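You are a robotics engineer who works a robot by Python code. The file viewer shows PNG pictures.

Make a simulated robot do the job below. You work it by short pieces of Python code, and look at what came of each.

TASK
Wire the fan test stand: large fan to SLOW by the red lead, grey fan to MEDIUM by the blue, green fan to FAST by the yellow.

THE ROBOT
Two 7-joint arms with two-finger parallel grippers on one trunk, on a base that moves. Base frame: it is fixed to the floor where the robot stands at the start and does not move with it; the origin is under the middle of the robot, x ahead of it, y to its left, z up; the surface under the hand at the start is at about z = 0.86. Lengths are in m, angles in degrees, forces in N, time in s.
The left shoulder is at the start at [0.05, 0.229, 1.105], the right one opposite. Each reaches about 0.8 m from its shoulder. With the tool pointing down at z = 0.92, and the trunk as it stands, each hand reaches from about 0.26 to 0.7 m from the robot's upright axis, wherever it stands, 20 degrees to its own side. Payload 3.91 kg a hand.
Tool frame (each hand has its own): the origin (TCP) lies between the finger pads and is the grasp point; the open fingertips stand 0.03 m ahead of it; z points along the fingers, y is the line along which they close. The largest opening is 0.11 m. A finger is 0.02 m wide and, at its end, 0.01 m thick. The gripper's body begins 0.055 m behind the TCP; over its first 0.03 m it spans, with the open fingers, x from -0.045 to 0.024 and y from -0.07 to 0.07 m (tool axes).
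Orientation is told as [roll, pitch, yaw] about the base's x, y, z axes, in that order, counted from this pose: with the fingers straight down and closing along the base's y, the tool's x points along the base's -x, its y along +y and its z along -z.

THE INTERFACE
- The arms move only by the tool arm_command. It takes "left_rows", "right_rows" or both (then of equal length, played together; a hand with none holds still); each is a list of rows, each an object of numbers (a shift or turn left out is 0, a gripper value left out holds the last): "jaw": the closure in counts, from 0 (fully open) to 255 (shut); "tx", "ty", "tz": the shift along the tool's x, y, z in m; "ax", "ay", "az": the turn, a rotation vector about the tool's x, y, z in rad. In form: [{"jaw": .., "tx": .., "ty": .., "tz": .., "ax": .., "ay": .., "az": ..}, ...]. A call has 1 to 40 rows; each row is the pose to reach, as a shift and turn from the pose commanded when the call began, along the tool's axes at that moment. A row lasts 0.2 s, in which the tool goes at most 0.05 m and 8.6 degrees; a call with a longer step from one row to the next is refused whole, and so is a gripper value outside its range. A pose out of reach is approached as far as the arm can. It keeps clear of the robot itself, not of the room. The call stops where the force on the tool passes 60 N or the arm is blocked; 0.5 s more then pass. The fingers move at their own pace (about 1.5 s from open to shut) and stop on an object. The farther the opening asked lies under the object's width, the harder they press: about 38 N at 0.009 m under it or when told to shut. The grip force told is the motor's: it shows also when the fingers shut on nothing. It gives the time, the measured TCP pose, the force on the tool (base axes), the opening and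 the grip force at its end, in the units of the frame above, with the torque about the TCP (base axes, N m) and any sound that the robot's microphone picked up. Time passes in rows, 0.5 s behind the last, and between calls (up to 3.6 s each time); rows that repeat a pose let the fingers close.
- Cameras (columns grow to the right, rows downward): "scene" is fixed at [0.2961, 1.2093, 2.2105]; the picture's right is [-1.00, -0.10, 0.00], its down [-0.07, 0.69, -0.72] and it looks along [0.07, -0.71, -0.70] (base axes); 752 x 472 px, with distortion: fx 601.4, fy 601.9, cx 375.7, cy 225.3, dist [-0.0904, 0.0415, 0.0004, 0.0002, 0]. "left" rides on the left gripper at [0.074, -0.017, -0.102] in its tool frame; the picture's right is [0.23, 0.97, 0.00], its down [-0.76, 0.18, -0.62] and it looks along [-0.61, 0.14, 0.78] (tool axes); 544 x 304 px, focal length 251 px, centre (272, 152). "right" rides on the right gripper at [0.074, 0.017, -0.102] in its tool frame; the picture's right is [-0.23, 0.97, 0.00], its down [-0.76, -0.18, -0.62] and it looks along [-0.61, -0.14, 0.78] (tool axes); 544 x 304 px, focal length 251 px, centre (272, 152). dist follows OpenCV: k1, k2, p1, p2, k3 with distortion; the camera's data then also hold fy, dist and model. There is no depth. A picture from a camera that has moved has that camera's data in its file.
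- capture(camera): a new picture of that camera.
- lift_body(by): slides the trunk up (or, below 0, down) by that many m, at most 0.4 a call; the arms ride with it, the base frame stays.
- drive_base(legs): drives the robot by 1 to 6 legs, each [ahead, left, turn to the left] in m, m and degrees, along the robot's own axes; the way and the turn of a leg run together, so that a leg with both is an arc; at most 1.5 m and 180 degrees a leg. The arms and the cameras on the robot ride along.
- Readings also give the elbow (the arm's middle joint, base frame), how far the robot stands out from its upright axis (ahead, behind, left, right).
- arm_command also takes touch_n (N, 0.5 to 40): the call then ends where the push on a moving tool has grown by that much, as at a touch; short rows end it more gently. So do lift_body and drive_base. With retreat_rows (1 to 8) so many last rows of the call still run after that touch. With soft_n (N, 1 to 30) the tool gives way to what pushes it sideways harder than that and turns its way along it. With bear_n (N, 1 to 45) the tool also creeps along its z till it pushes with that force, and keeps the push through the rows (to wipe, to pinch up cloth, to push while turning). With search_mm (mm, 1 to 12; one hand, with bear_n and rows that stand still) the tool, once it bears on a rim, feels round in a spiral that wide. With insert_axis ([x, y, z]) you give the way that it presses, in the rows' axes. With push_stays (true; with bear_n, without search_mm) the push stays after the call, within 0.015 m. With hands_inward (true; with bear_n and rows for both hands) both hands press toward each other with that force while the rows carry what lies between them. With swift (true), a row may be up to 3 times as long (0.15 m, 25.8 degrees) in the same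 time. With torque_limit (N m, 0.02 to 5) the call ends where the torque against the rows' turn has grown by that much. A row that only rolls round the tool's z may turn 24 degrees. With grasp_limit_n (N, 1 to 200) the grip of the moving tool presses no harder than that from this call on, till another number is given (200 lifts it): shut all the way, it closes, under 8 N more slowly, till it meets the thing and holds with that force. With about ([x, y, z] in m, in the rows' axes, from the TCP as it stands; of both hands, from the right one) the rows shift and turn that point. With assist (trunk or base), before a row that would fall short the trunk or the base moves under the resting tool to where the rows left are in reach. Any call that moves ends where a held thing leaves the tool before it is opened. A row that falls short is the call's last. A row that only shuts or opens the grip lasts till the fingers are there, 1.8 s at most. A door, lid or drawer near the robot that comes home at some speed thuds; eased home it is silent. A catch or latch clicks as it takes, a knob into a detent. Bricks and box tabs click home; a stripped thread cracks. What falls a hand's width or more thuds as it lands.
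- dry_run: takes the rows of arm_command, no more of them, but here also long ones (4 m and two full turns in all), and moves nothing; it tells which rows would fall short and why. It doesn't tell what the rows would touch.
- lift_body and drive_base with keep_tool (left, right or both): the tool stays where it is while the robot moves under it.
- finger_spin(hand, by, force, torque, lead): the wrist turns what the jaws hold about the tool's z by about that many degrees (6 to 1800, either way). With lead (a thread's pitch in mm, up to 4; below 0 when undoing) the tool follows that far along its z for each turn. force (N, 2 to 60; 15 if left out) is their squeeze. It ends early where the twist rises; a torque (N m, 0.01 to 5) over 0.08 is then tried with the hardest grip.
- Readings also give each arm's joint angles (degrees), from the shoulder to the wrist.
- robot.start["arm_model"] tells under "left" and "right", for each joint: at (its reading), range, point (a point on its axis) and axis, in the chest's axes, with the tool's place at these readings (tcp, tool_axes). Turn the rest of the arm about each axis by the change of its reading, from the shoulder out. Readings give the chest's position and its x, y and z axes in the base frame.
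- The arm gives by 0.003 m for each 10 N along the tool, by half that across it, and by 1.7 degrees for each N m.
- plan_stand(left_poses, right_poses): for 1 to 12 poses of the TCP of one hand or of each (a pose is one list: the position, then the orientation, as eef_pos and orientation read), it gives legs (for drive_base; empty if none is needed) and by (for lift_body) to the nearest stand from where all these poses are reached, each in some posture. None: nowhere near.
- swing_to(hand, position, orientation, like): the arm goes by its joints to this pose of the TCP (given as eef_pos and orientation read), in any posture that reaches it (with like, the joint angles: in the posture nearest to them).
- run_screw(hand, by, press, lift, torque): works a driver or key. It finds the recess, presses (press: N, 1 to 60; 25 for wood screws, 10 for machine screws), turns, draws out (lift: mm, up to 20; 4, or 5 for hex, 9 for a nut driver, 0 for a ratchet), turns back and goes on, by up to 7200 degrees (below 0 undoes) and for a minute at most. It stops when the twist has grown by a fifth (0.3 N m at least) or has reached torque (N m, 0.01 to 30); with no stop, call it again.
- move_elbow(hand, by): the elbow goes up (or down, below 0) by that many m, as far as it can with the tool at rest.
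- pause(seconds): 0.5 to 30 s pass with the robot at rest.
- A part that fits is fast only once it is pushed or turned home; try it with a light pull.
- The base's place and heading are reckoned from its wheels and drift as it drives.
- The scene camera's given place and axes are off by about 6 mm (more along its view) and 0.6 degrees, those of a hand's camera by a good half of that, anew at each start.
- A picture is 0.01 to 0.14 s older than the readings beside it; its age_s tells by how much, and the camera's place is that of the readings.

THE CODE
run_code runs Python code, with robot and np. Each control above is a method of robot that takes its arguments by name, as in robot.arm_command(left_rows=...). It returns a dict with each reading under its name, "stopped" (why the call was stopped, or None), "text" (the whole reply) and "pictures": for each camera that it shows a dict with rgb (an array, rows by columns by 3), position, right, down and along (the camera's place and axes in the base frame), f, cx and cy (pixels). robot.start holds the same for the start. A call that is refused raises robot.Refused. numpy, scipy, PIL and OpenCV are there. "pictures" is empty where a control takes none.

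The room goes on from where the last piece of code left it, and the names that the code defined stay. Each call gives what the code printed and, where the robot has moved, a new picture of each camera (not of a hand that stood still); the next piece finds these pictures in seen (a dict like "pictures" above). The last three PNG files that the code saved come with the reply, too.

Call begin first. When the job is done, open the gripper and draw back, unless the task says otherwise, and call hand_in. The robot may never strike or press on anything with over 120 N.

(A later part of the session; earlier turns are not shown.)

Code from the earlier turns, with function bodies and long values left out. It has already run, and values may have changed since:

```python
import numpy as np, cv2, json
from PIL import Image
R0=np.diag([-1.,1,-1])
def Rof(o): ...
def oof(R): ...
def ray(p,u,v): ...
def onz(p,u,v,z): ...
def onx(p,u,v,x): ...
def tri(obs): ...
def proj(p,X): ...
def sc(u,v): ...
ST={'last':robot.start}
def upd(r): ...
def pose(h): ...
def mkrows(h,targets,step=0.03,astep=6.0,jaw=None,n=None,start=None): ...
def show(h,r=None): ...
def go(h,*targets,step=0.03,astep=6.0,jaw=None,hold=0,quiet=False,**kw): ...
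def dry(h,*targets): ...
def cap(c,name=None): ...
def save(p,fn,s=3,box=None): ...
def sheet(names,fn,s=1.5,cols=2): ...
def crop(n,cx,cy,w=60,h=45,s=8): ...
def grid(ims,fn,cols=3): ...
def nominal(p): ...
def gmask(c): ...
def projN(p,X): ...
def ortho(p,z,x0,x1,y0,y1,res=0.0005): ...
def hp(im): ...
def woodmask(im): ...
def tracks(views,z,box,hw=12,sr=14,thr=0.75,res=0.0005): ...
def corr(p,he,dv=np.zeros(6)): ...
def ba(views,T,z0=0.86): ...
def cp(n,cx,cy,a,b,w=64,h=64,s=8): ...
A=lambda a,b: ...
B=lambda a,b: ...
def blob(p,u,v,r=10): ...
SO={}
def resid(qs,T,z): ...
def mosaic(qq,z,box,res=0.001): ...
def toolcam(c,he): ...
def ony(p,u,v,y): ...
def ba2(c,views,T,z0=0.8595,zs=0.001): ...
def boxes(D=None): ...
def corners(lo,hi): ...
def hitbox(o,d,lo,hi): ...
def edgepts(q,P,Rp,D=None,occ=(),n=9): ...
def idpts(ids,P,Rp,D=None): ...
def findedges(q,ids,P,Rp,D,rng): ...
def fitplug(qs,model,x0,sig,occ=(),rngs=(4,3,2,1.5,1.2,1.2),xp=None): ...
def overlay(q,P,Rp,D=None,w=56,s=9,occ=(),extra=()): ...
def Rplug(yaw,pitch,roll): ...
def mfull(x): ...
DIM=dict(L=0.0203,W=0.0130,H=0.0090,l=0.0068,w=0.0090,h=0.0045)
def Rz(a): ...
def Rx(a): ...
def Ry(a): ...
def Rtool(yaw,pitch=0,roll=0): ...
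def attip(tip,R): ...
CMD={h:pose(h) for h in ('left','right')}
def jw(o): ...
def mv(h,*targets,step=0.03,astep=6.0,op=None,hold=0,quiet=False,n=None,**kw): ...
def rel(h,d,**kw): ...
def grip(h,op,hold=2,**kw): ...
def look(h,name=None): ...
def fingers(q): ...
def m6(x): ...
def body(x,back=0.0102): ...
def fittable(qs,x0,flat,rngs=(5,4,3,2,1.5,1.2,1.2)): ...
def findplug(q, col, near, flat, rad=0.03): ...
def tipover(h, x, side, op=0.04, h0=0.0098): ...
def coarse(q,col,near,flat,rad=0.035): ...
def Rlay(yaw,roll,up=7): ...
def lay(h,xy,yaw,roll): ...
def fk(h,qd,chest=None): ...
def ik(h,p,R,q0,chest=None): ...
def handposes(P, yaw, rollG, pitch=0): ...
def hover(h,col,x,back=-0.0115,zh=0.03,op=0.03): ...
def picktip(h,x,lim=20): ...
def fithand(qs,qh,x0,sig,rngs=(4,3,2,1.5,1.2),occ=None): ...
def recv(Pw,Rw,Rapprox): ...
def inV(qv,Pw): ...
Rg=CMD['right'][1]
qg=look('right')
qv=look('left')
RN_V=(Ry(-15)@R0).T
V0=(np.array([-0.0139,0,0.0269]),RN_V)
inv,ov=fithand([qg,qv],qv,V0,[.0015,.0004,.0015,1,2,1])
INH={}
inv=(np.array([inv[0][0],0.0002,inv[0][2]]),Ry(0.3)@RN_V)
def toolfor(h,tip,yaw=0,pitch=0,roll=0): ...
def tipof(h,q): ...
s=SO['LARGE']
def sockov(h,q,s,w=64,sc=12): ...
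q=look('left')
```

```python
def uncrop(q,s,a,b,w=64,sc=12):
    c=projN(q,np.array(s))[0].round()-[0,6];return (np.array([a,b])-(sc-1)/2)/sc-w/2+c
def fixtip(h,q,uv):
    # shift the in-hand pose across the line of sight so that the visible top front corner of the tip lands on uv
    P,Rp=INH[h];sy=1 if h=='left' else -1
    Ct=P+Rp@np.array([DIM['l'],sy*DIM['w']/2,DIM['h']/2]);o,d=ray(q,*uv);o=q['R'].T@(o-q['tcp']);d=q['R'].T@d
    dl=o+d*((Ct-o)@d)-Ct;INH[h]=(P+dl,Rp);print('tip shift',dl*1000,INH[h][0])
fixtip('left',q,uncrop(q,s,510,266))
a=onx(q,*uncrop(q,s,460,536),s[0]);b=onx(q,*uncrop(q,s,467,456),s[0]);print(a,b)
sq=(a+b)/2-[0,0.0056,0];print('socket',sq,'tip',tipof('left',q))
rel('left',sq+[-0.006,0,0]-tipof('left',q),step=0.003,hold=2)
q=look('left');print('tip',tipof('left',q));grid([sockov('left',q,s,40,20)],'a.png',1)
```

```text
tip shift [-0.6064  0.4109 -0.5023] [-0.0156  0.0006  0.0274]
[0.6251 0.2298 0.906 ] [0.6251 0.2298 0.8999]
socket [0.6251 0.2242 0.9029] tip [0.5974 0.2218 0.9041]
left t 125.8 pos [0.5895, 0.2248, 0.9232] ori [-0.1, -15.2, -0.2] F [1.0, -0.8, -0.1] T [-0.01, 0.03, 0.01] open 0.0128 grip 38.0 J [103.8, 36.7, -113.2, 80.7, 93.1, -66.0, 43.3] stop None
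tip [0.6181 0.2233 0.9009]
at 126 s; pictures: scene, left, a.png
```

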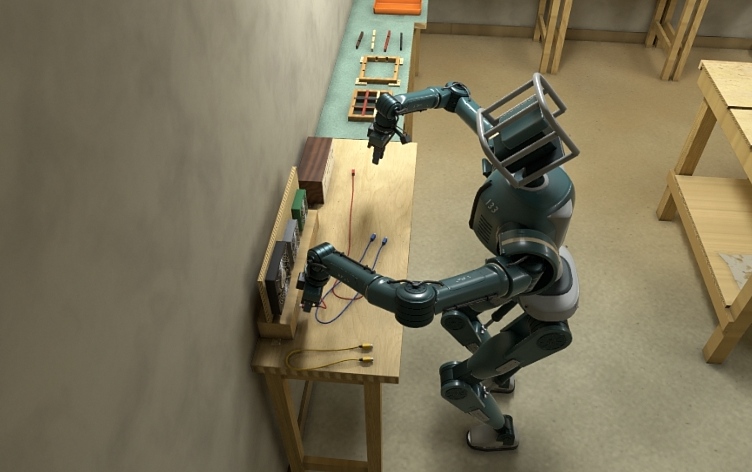

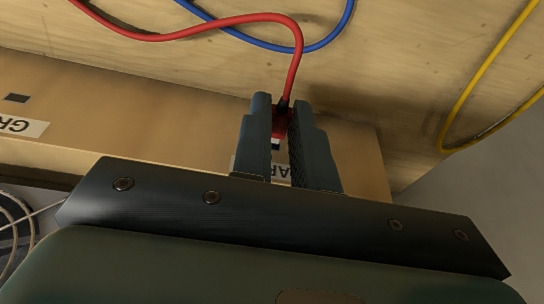

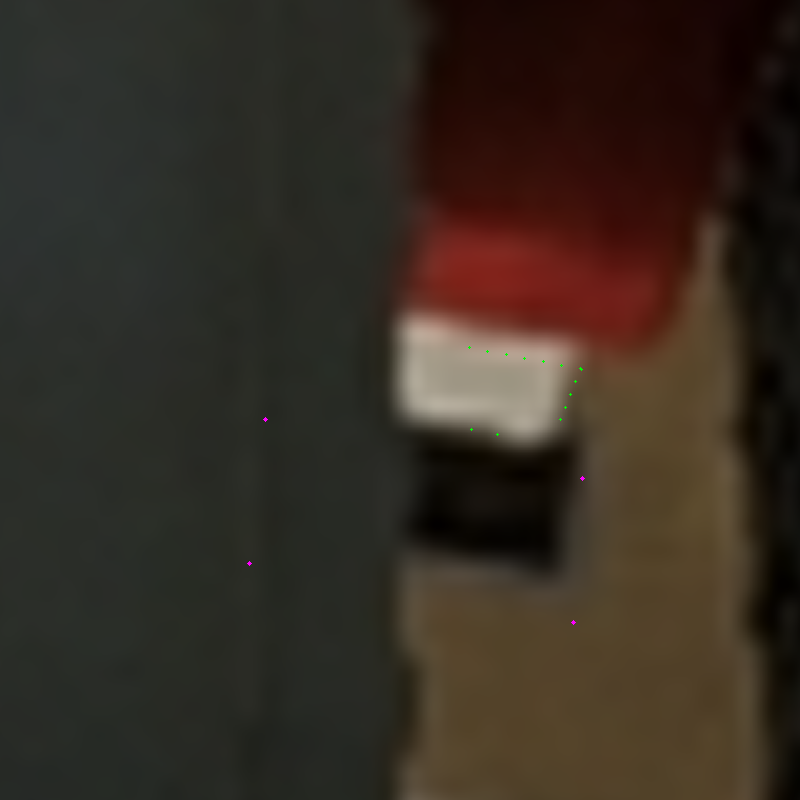

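```python
def tipcmd(h): P,Rp=INH[h];return CMD[h][0]+CMD[h][1]@(P+Rp[:,0]*DIM['l'])
def offset(h,q,uv,gap):
    sy=1 if h=='left' else -1;t=tipof(h,q)
    a=onx(q,*uv,t[0]+gap)-[0,sy*0.0056,0.0031];print('socket - tip (mm)',(a-t)*1000);return a-t
print(tipcmd('left'))
d=offset('left',q,uncrop(q,s,568,582,40,20),0.006)
rel('left',[0.004,d[1],d[2]],step=0.001,hold=2,touch_n=3)
q=look('left');print('tip',tipof('left',q),tipcmd('left'));grid([sockov('left',q,s,40,20)],'a.png',1)
```

```text
[0.619  0.2255 0.9019]
socket - tip (mm) [6.     0.9894 0.0901]
left t 127.4 pos [0.5938, 0.2251, 0.9234] ori [0.0, -15.2, -0.2] F [-1.0, -1.6, 0.2] T [-0.04, 0.01, 0.03] open 0.0128 grip 37.7 J [103.6, 36.5, -113.0, 79.7, 93.3, -66.0, 42.6] stop None
tip [0.6233 0.2242 0.9028] [0.623  0.2265 0.902 ]
at 127 s; pictures: scene, left, a.png
```

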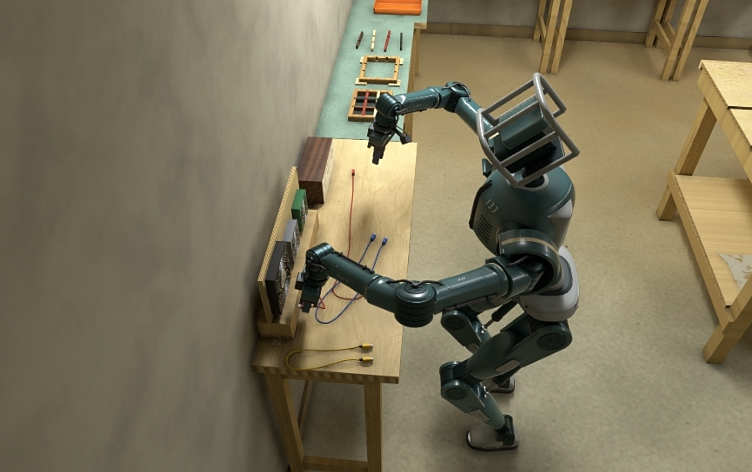

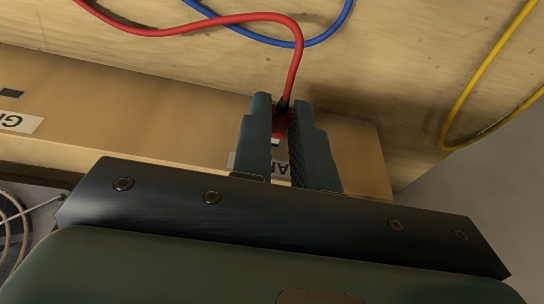

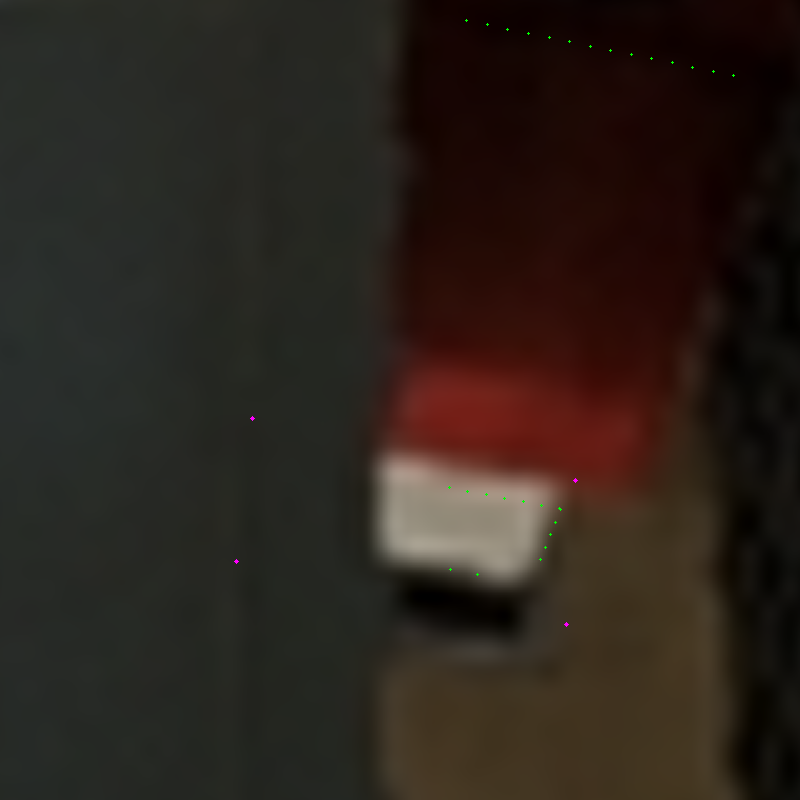

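```python
d=offset('left',q,uncrop(q,s,528,645,40,20),0.002)
rel('left',[0.0,d[1],d[2]],step=0.001,hold=1,quiet=True)
r=rel('left',[0.009,0,0],step=0.0005,hold=2,touch_n=4)
q=look('left');print('tip',tipof('left',q),tipcmd('left'));grid([sockov('left',q,s,40,20)],'a.png',1)
```

```text
socket - tip (mm) [ 2.     -0.6483  0.1248]
left t 129.0 pos [0.596, 0.2255, 0.9246] ori [0.0, -15.2, -0.2] F [-0.3, -1.0, -0.6] T [0.01, -0.01, 0.0] open 0.0128 grip 38.4 J [103.5, 36.2, -112.9, 79.4, 93.4, -66.1, 42.5] stop stopped in row 3 (left hand): the force on the tool changed by as much as was asked; the commanded pose now lies on the row's line, as far along as the tool got
tip [0.6234 0.2247 0.9023] [0.625  0.226  0.9022]
at 129 s; pictures: scene, a.png
```

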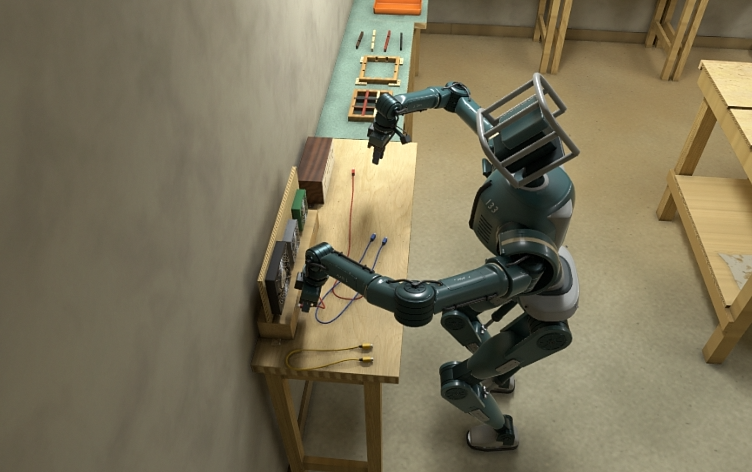

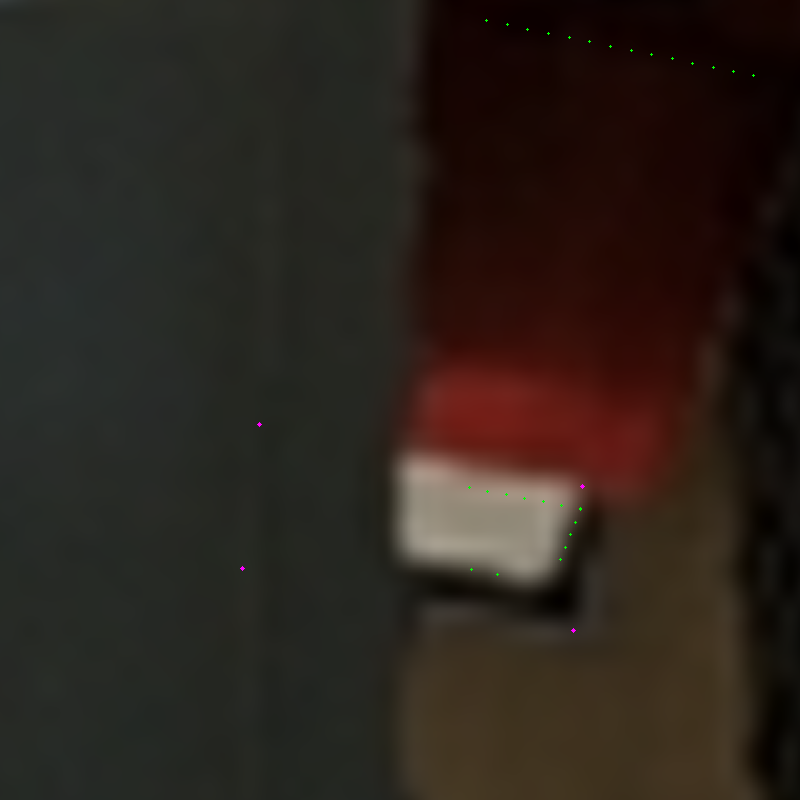

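```python
def push(h,d,hold=3):
    r=rel(h,d,step=0.001,hold=hold,quiet=True);F=np.array(r[h+'_force'])
    print('cmd',(tipcmd(h)*1000).round(1),'meas',r[h+'_eef_pos'],'F',F,'T',r[h+'_ft_torque'],r['stopped'] or '',[l for l in r['text'].split('\n') if any(w in l.lower() for w in ('click','sound','heard','snap'))] or '');return F
F=push('left',[0,0,0.0002])
for i in range(8):
    F=push('left',[0.0005,0,0])
    if np.linalg.norm(F)>12: break
q=look('left');grid([sockov('left',q,s,40,20)],'a.png',1)
```

```text
cmd [625.  226.  902.4] meas [0.596, 0.2256, 0.9246] F [ 0.1 -0.3  0.7] T [0.02, -0.04, 0.01]  
cmd [625.5 226.  902.4] meas [0.5946, 0.225, 0.9236] F [-1.5  0.2  0.5] T [-0.02, -0.01, 0.01]  
cmd [626.  226.  902.4] meas [0.5946, 0.225, 0.9236] F [-1.7 -0.5  0.6] T [-0.02, 0.03, 0.0]  
cmd [626.5 226.  902.4] meas [0.5966, 0.2243, 0.9252] F [-0.9 -0.3 -0.8] T [0.04, 0.03, 0.0]  
cmd [627.  226.  902.4] meas [0.597, 0.2244, 0.9252] F [-1.8 -0.8  0.5] T [0.02, 0.06, -0.01]  
cmd [627.5 226.  902.4] meas [0.596, 0.2263, 0.9235] F [-2.8 -0.2  0.1] T [-0.01, 0.04, 0.04]  
cmd [628.  226.  902.4] meas [0.5976, 0.2253, 0.9246] F [-5.6  1.   0.3] T [0.04, 0.11, 0.03]  
cmd [628.5 226.  902.4] meas [0.5976, 0.2254, 0.9246] F [-5.3 -0.3  0.9] T [0.0, 0.1, 0.03]  
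cmd [629.  226.  902.4] meas [0.5978, 0.2254, 0.9247] F [-8.2  2.   1.2] T [0.05, 0.17, 0.01]
at 137 s; pictures: scene, a.png
```

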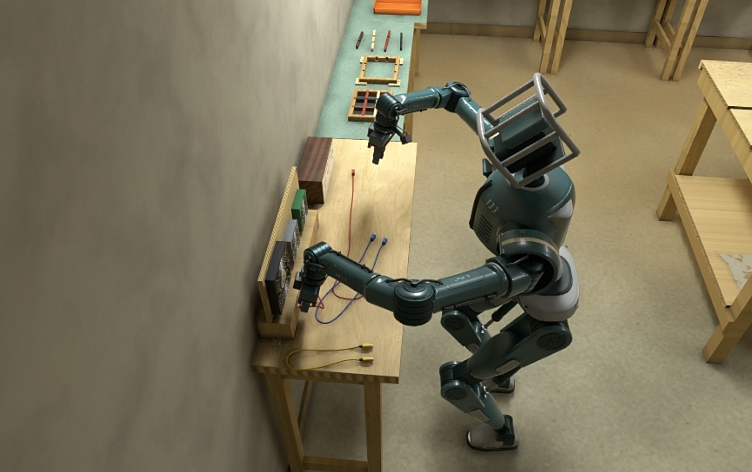

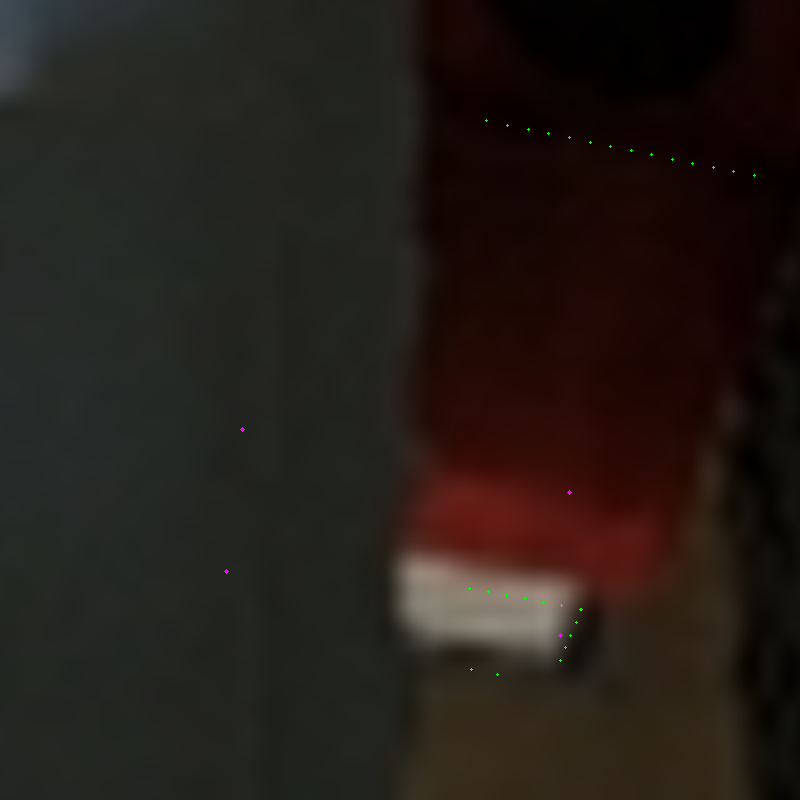

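```python
ims=[]
for i in range(12):
    F=push('left',[0.0007,0,0])
    if i%3==2: ims.append(crop(look('left'),278,138,30,30,16))
    if np.linalg.norm(F)>19: break
ims.append(crop(look('left'),278,138,30,30,16));grid(ims,'a.png',3);print(ST['last']['text'][-600:])
```

```text
cmd [629.7 226.  902.4] meas [0.5979, 0.2255, 0.9248] F [-7.3 -0.7 -1.9] T [0.03, 0.21, -0.05]  
cmd [630.4 226.  902.4] meas [0.5975, 0.2254, 0.9235] F [-8.4  1.6 -1.9] T [0.02, 0.18, 0.03]  
cmd [631.1 226.  902.4] meas [0.5975, 0.2254, 0.9235] F [-8.   1.  -0.8] T [0.02, 0.23, 0.06]  
cmd [631.8 226.  902.4] meas [0.598, 0.2254, 0.9235] F [-9.2  0.8 -0.6] T [0.01, 0.18, 0.03]  
cmd [632.5 226.  902.4] meas [0.5988, 0.2256, 0.9235] F [-9.7  2.7  0.9] T [0.04, 0.17, 0.1]  
cmd [633.2 226.  902.4] meas [0.599, 0.2256, 0.9235] F [-9.7  1.1  0.8] T [0.03, 0.21, 0.04]  
cmd [633.9 226.  902.4] meas [0.6019, 0.2246, 0.9235] F [-8.2  0.9  0. ] T [0.05, 0.19, 0.04]  ['heard: snap']
cmd [634.6 226.  902.4] meas [0.6033, 0.2257, 0.9246] F [-8.4  0.7  0.1] T [-0.01, 0.18, 0.03]  
cmd [635.3 226.  902.4] meas [0.6033, 0.2257, 0.9246] F [-7.2  1.3  0.7] T [0.02, 0.2, 0.04]  
cmd [636.  226.  902.4] meas [0.6036, 0.2257, 0.9246] F [-9.1  1.4  0.6] T [0.06, 0.22, 0.0]  
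cmd [636.7 226.  902.4] meas [0.6036, 0.2257, 0.9246] F [-9.9  1.3  0.6] T [0.03, 0.24, 0.02]  
cmd [637.4 226.  902.4] meas [0.6037, 0.2257, 0.9247] F [-13.2   2.    1.5] T [0.02, 0.26, 0.06]  
[0.0, -10.1, -19.9]
right_force: [1.2, 0.5, -0.5]
right_mean force: [0.08, -0.09, 0.26]
right_ft_torque: [-0.01, -0.02, -0.01]
right_opening: 0.022
right_finger_force: 0.0
right_joint angles: [94.0, 61.3, -75.2, 109.0, -91.6, 102.8, -113.4]
right_elbow: [0.2143, -0.49, 1.1303]
left joints allow a turn about the tool's z of: [210.0, -130.0]
trunk travel left (down, up): [-0.333, 0.17]
robot x, y, heading: [0.0013, -0.0016, -0.2]
stands out: [0.632, 0.295, 0.461, 0.559]
chest position: [-0.0019, -0.0009, 1.1119]
chest axes: [[1.0, 0.0001, 0.0014], [-0.0001, 1.0, -0.0001], [-0.0014, 0.0001, 1.0]]
at 148 s; pictures: scene, left, a.png
```

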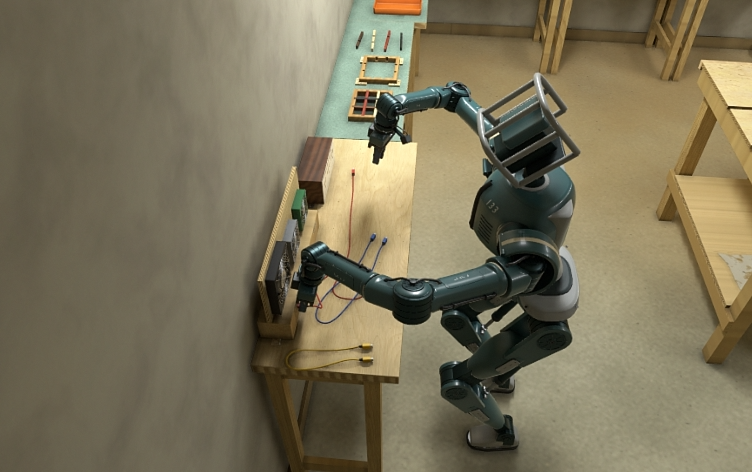

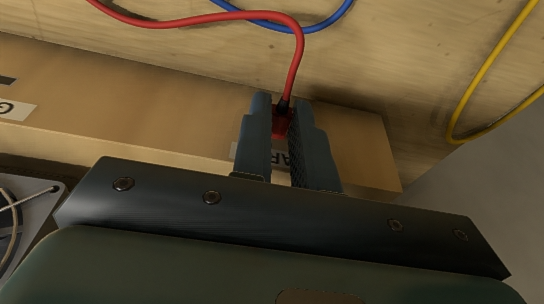

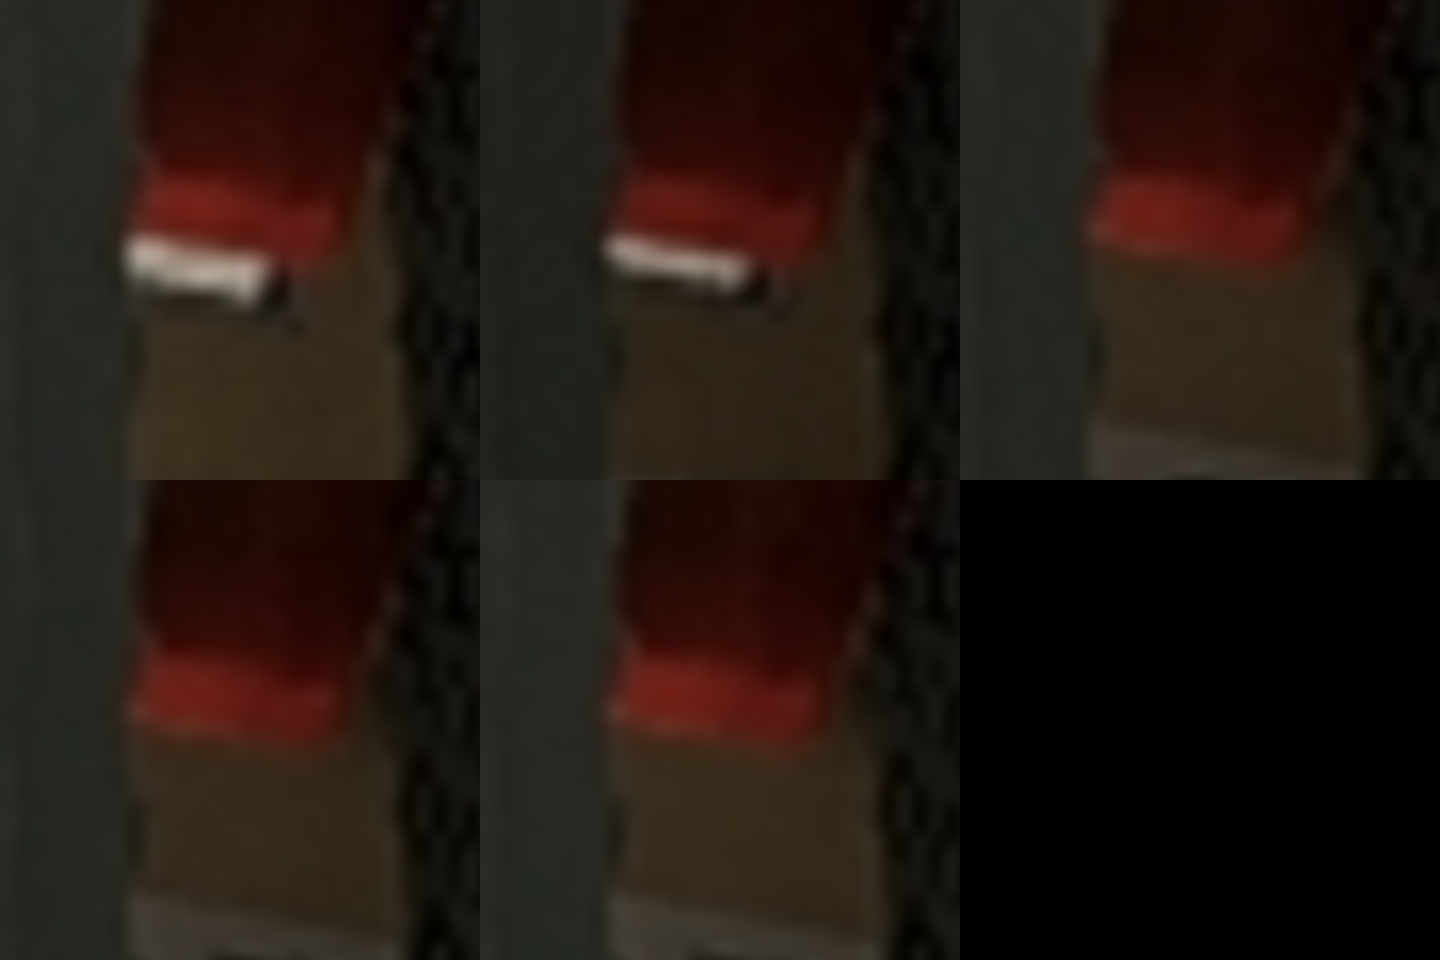

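```python
def mf(h): 
    r=ST['last'];return np.array(r.get(h+'_mean force',r[h+'_force']))
def push(h,d,hold=3):
    r=rel(h,d,step=0.001,hold=hold,quiet=True);F=mf(h)
    print('cmd',(tipcmd(h)*1000).round(1),'meas',r[h+'_eef_pos'],'F',F,r['stopped'] or '',[l for l in r['text'].split('\n') if 'heard' in l.lower()] or '');return F
for i in range(3):
    F=push('left',[0.0006,0,0])
    if -F[0]>17: break
qa=look('left')
F=push('left',[-0.004,0,0])
for i in range(8):
    F=push('left',[-0.0006,0,0])
    if F[0]>1.5: break
qb=look('left')
grid([crop(k,278,145,40,40,16) for k in (qa,qb)],'a.png',2)
```

```text
cmd [638.  226.  902.4] meas [0.6038, 0.2257, 0.9247] F [-12.59   2.12   1.  ]  
cmd [638.6 226.  902.4] meas [0.6038, 0.2257, 0.9247] F [-15.18   1.96   1.36]  
cmd [639.2 226.  902.4] meas [0.6035, 0.2254, 0.9241] F [-17.78   1.99   1.78]  
cmd [635.2 226.  902.4] meas [0.6033, 0.2254, 0.9239] F [-8.13  1.44 -0.11]  
cmd [634.6 226.  902.4] meas [0.6032, 0.2255, 0.9238] F [-5.78  0.2  -0.08]  
cmd [634.  226.  902.4] meas [0.6032, 0.2255, 0.9238] F [-5.63 -0.19 -0.28]  
cmd [633.4 226.  902.4] meas [0.6032, 0.2255, 0.9238] F [-3.17  0.29 -0.14]  
cmd [632.8 226.  902.4] meas [0.6031, 0.2255, 0.9237] F [-0.69  0.11 -0.46]  
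cmd [632.2 226.  902.4] meas [0.6031, 0.2255, 0.9237] F [-0.51 -0.03 -0.61]  
cmd [631.6 226.  902.4] meas [0.603, 0.2255, 0.9237] F [ 2.78 -0.04 -2.23]
at 158 s; pictures: scene, a.png
```

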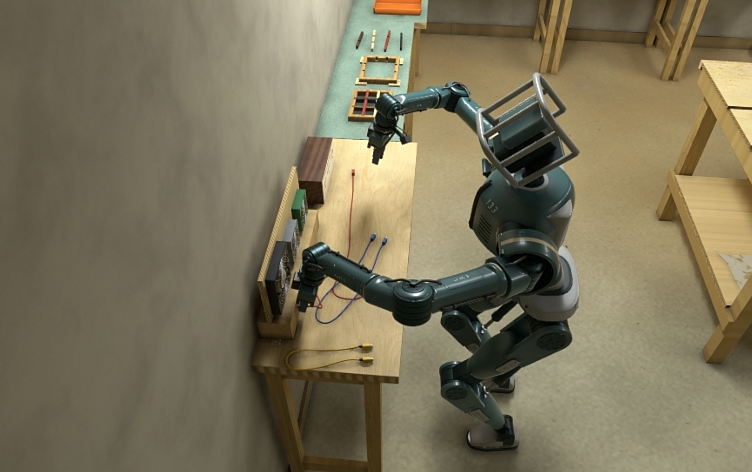

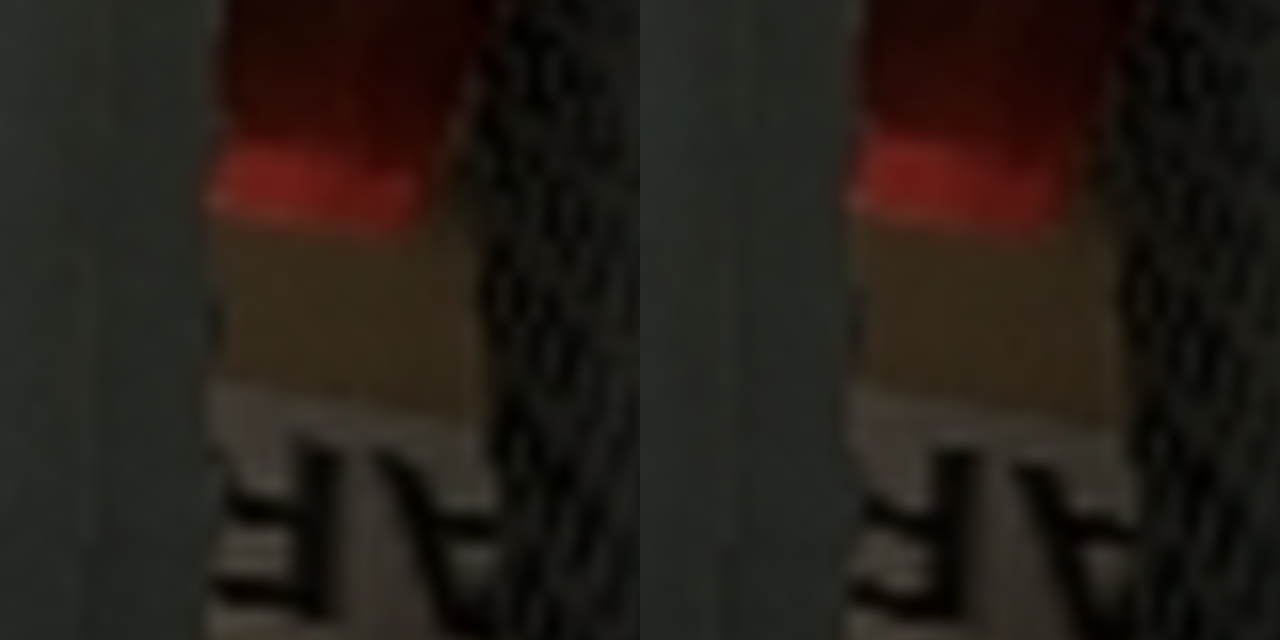

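```python
F=push('left',[0.0045,0,0]);F=push('left',[-0.0030,0,0])
grip('left',0.03,hold=2)
Rv=CMD['left'][1]
mv('left',(CMD['left'][0]-Rv[:,2]*0.05,Rv),step=0.008,quiet=True)
mv('left',([0.54,0.17,0.99],Rtool(35,-5)),op=0.11,hold=1)
q=look('left');c=projN(q,SO['LARGE']-[0.01,0,0])[0];grid([crop(q,c[0],c[1],80,60,10)],'a.png',1)
```

```text
cmd [636.1 226.  902.4] meas [0.6032, 0.2255, 0.9239] F [-7.54  0.18  0.75]  
cmd [633.1 226.  902.4] meas [0.6031, 0.2254, 0.9238] F [-2.93  1.43  0.16]  
left t 162.1 pos [0.603, 0.2251, 0.9239] ori [-0.1, -15.6, -0.2] F [0.9, -0.1, -1.1] T [0.01, 0.01, 0.0] open 0.0296 grip 0.0 J [102.6, 35.3, -112.0, 77.0, 93.2, -66.5, 41.4] stop None
left t 165.8 pos [0.5402, 0.1687, 0.9911] ori [0.1, -5.2, 35.2] F [0.1, 0.2, -0.2] T [0.03, 0.02, 0.01] open 0.11 grip 0.1 J [111.7, 29.8, -111.2, 82.2, 104.8, -82.7, 83.6] stop None
at 166 s; pictures: scene, left, a.png
```

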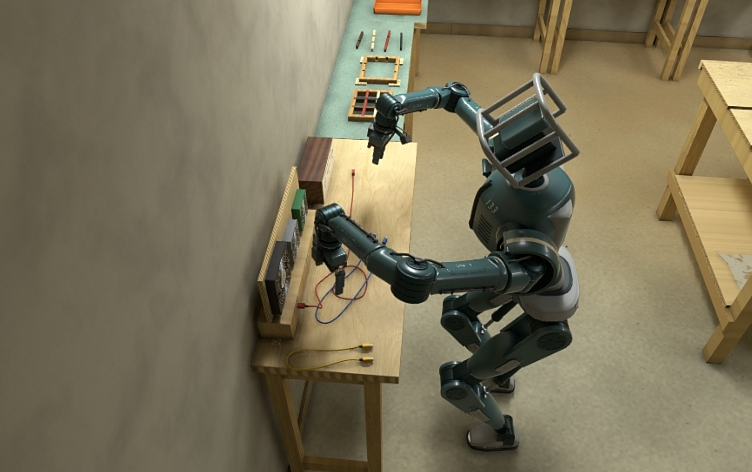

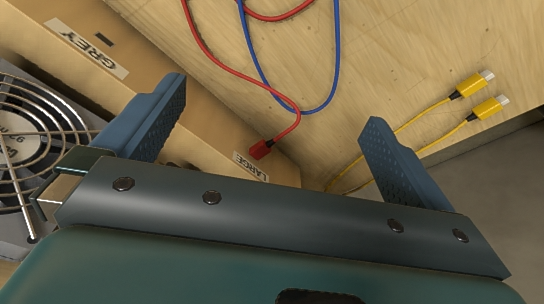

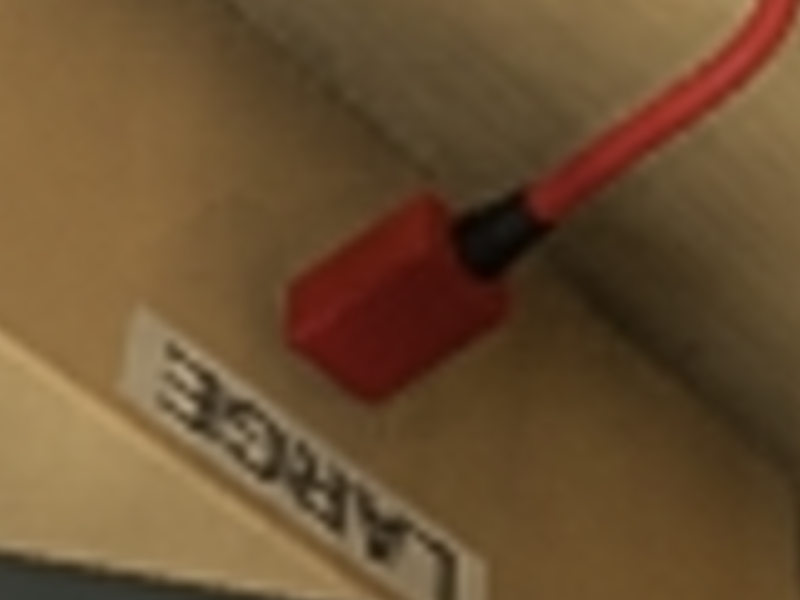

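```python
mv('left',([0.47,0.08,1.08],Rtool(-13,10)),hold=1)
q=look('left');save(q,'a.png')
im=ortho(q,0.862,0.32,0.66,-0.25,0.42,res=0.0005)[0];Image.fromarray(im).save('b.png')
```

```text
left t 168.1 pos [0.4697, 0.0797, 1.08] ori [-0.3, 10.2, -12.9] F [-0.6, -0.5, 0.4] T [0.01, -0.01, 0.03] open 0.11 grip 0.0 J [114.3, 19.1, -98.3, 76.4, 119.8, -102.4, 45.1] stop None
at 168 s; pictures: scene, left, a.png, b.png
```

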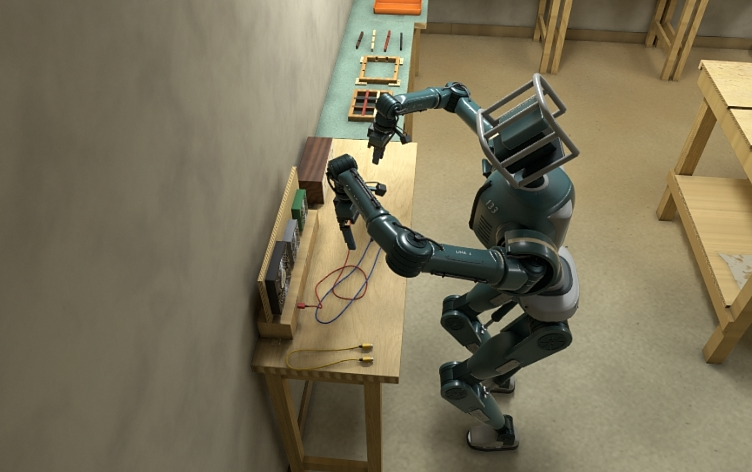

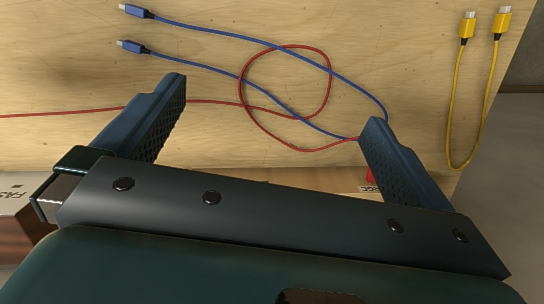

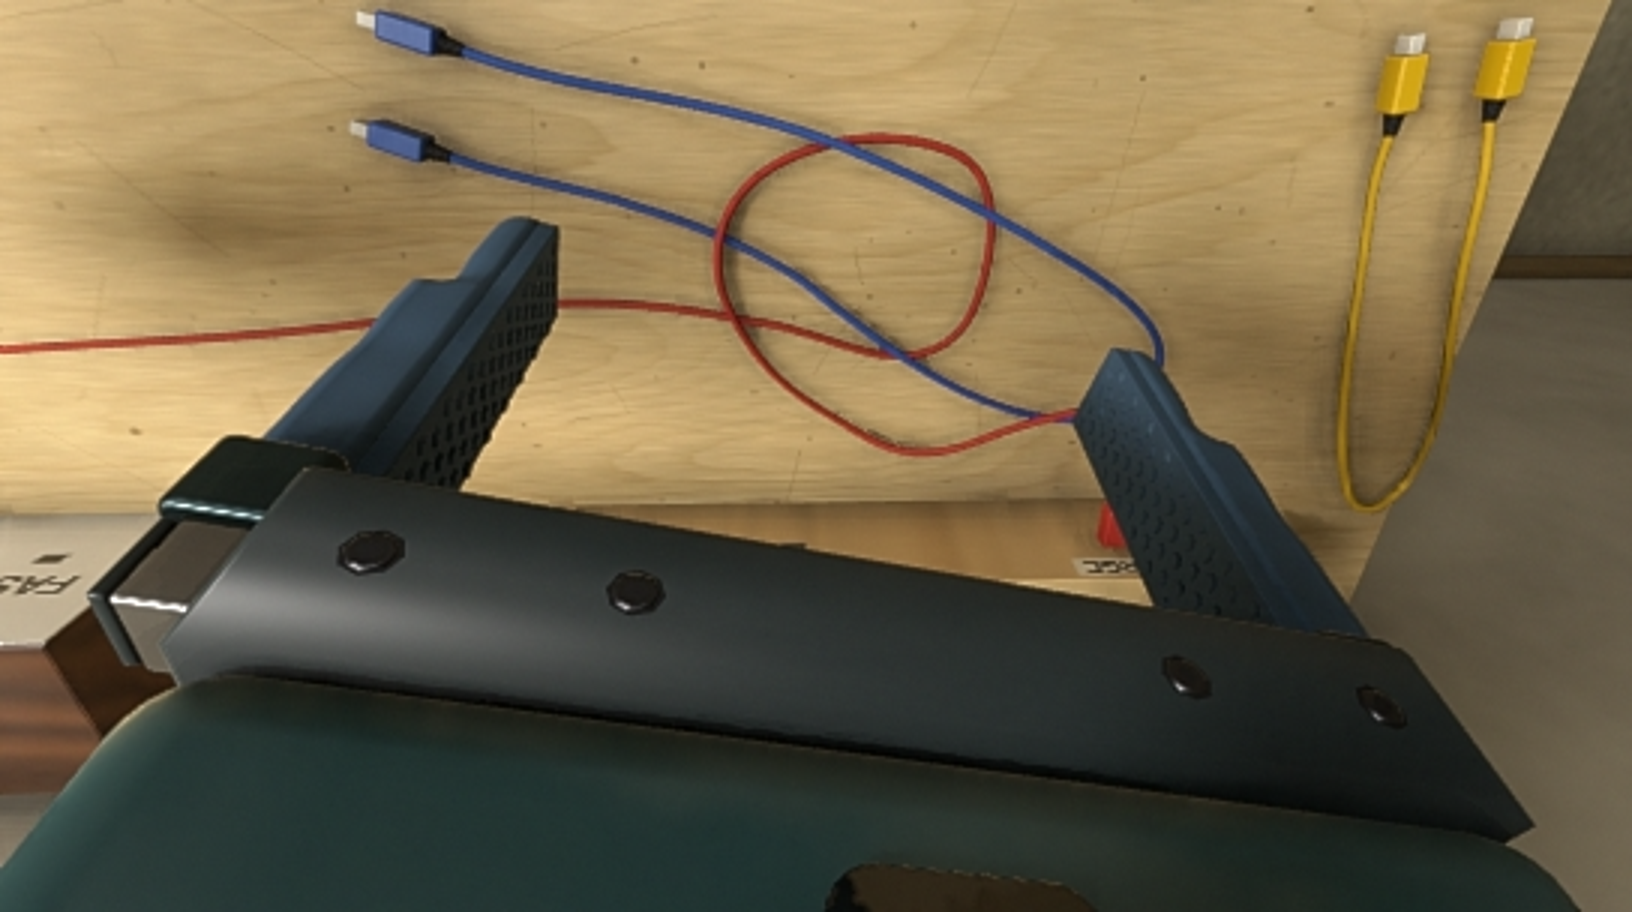

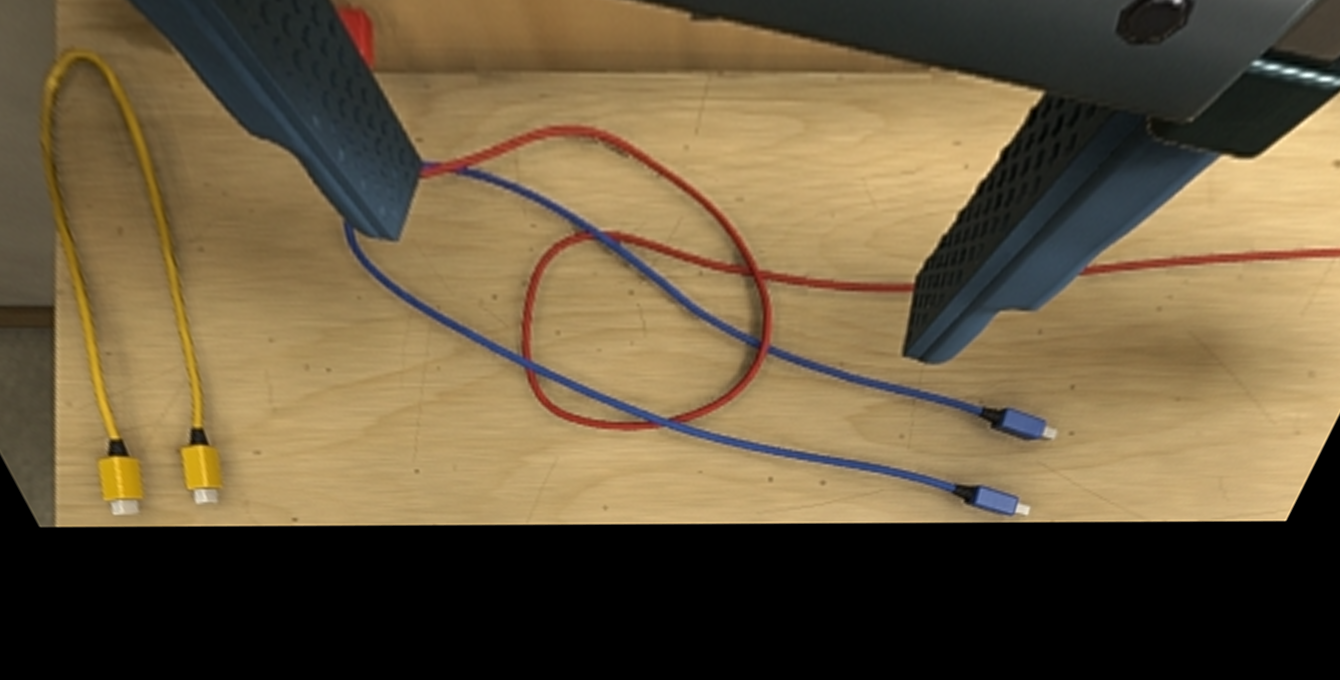

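```python
mv('right',([0.42,-0.28,1.06],Rtool(-20,-10)),quiet=True)
mv('left',([0.44,0.12,1.06],Rtool(-30,0)),op=0.03,quiet=True)
r=upd(robot.drive_base(legs=[[0,-0.33,0]]));print(r['text'])
CMD={h:pose(h) for h in ('left','right')}
```

```text
time: 173.5
left_eef_pos: [0.4391, -0.2159, 1.0607]
left_orientation: [-0.4, 0.1, -29.9]
left_force: [0.3, -1.2, -0.6]
left_ft_torque: [0.01, 0.03, 0.0]
left_opening: 0.0302
left_finger_force: 0.1
left_joint angles: [115.1, 33.4, -97.1, 98.6, 111.9, -93.7, 34.8]
left_elbow: [0.2955, 0.0475, 1.2241]
right_eef_pos: [0.4186, -0.6138, 1.0614]
right_orientation: [0.0, -9.9, -20.0]
right_force: [-0.4, -0.3, -0.5]
right_ft_torque: [0.02, 0.01, -0.01]
right_opening: 0.022
right_finger_force: 0.0
right_joint angles: [97.4, 60.6, -72.5, 113.8, -86.5, 107.5, -107.3]
right_elbow: [0.2143, -0.8263, 1.1395]
trunk travel left (down, up): [-0.332, 0.171]
robot x, y, heading: [-0.0017, -0.3345, -0.0]
stands out: [0.489, 0.295, 0.445, 0.557]
chest position: [-0.001, -0.3358, 1.1116]
chest axes: [[1.0, -0.0006, 0.0], [0.0006, 1.0, 0.0003], [0.0, -0.0003, 1.0]]
at 174 s; pictures: scene, right, left
```

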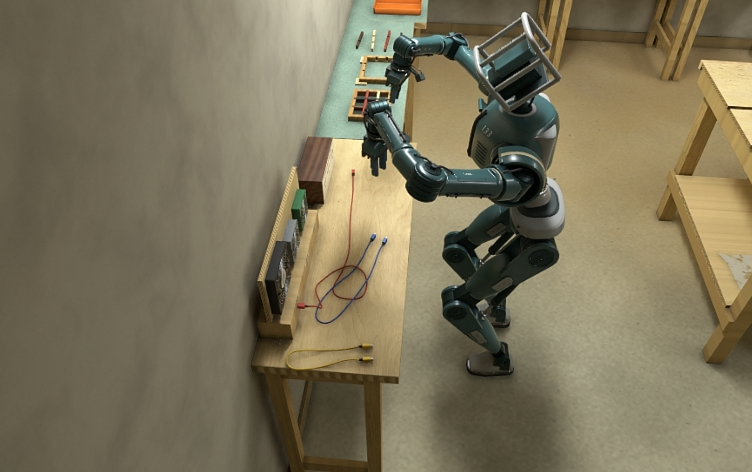

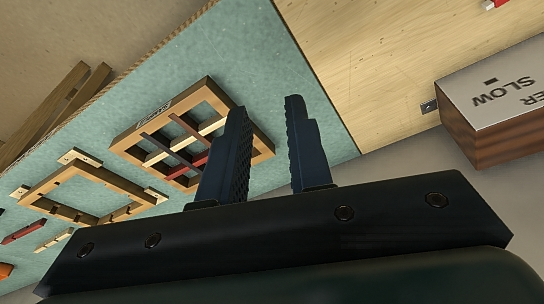

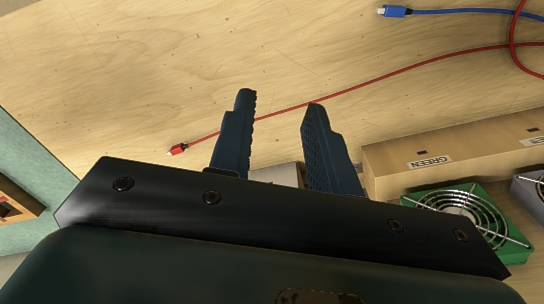

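```python
SO0={k:v.copy() for k,v in SO.items()}
mv('left',([0.42,-0.12,1.08],Rtool(-30,0)),quiet=True)
qs_=[]
for ps in [([0.50,-0.40,1.01],Rtool(10,-15)),([0.53,-0.365,0.96],Rtool(8,-28)),([0.52,-0.37,0.985],Rtool(12,-10))]:
    mv('right',ps,op=0.11,hold=2);qs_.append(look('right'))
ims=[]
for q in qs_:
    im=cv2.resize(q['rgb'],None,fx=2,fy=2,interpolation=cv2.INTER_CUBIC)
    for k in ('FAST','MEDIUM','SLOW'): cv2.circle(im,tuple((projN(q,SO[k])[0]*2+0.5).round().astype(int).tolist()),2,(255,0,255),-1)
    ims.append(im[:450])
grid(ims,'a.png',1)
```

```text
right t 177.0 pos [0.4988, -0.3985, 1.01] ori [-0.1, -15.3, 9.8] F [-0.5, 0.7, 0.6] T [0.02, -0.01, -0.03] open 0.1099 grip 0.0 J [92.3, 25.3, -78.4, 96.1, -99.9, 94.9, -120.4] stop None
right t 178.2 pos [0.5279, -0.3658, 0.9607] ori [-0.2, -27.9, 8.4] F [0.5, -0.2, -0.5] T [-0.01, 0.0, 0.01] open 0.1099 grip 0.1 J [87.6, 21.9, -84.3, 97.1, -117.3, 84.0, -113.1] stop None
right t 179.5 pos [0.5207, -0.3715, 0.9841] ori [0.2, -10.0, 12.2] F [-0.3, -0.2, -0.8] T [0.02, -0.01, 0.0] open 0.1099 grip 0.1 J [90.6, 17.8, -80.2, 83.8, -98.5, 93.9, -127.2] stop None
at 180 s; pictures: scene, right, left, a.png
```

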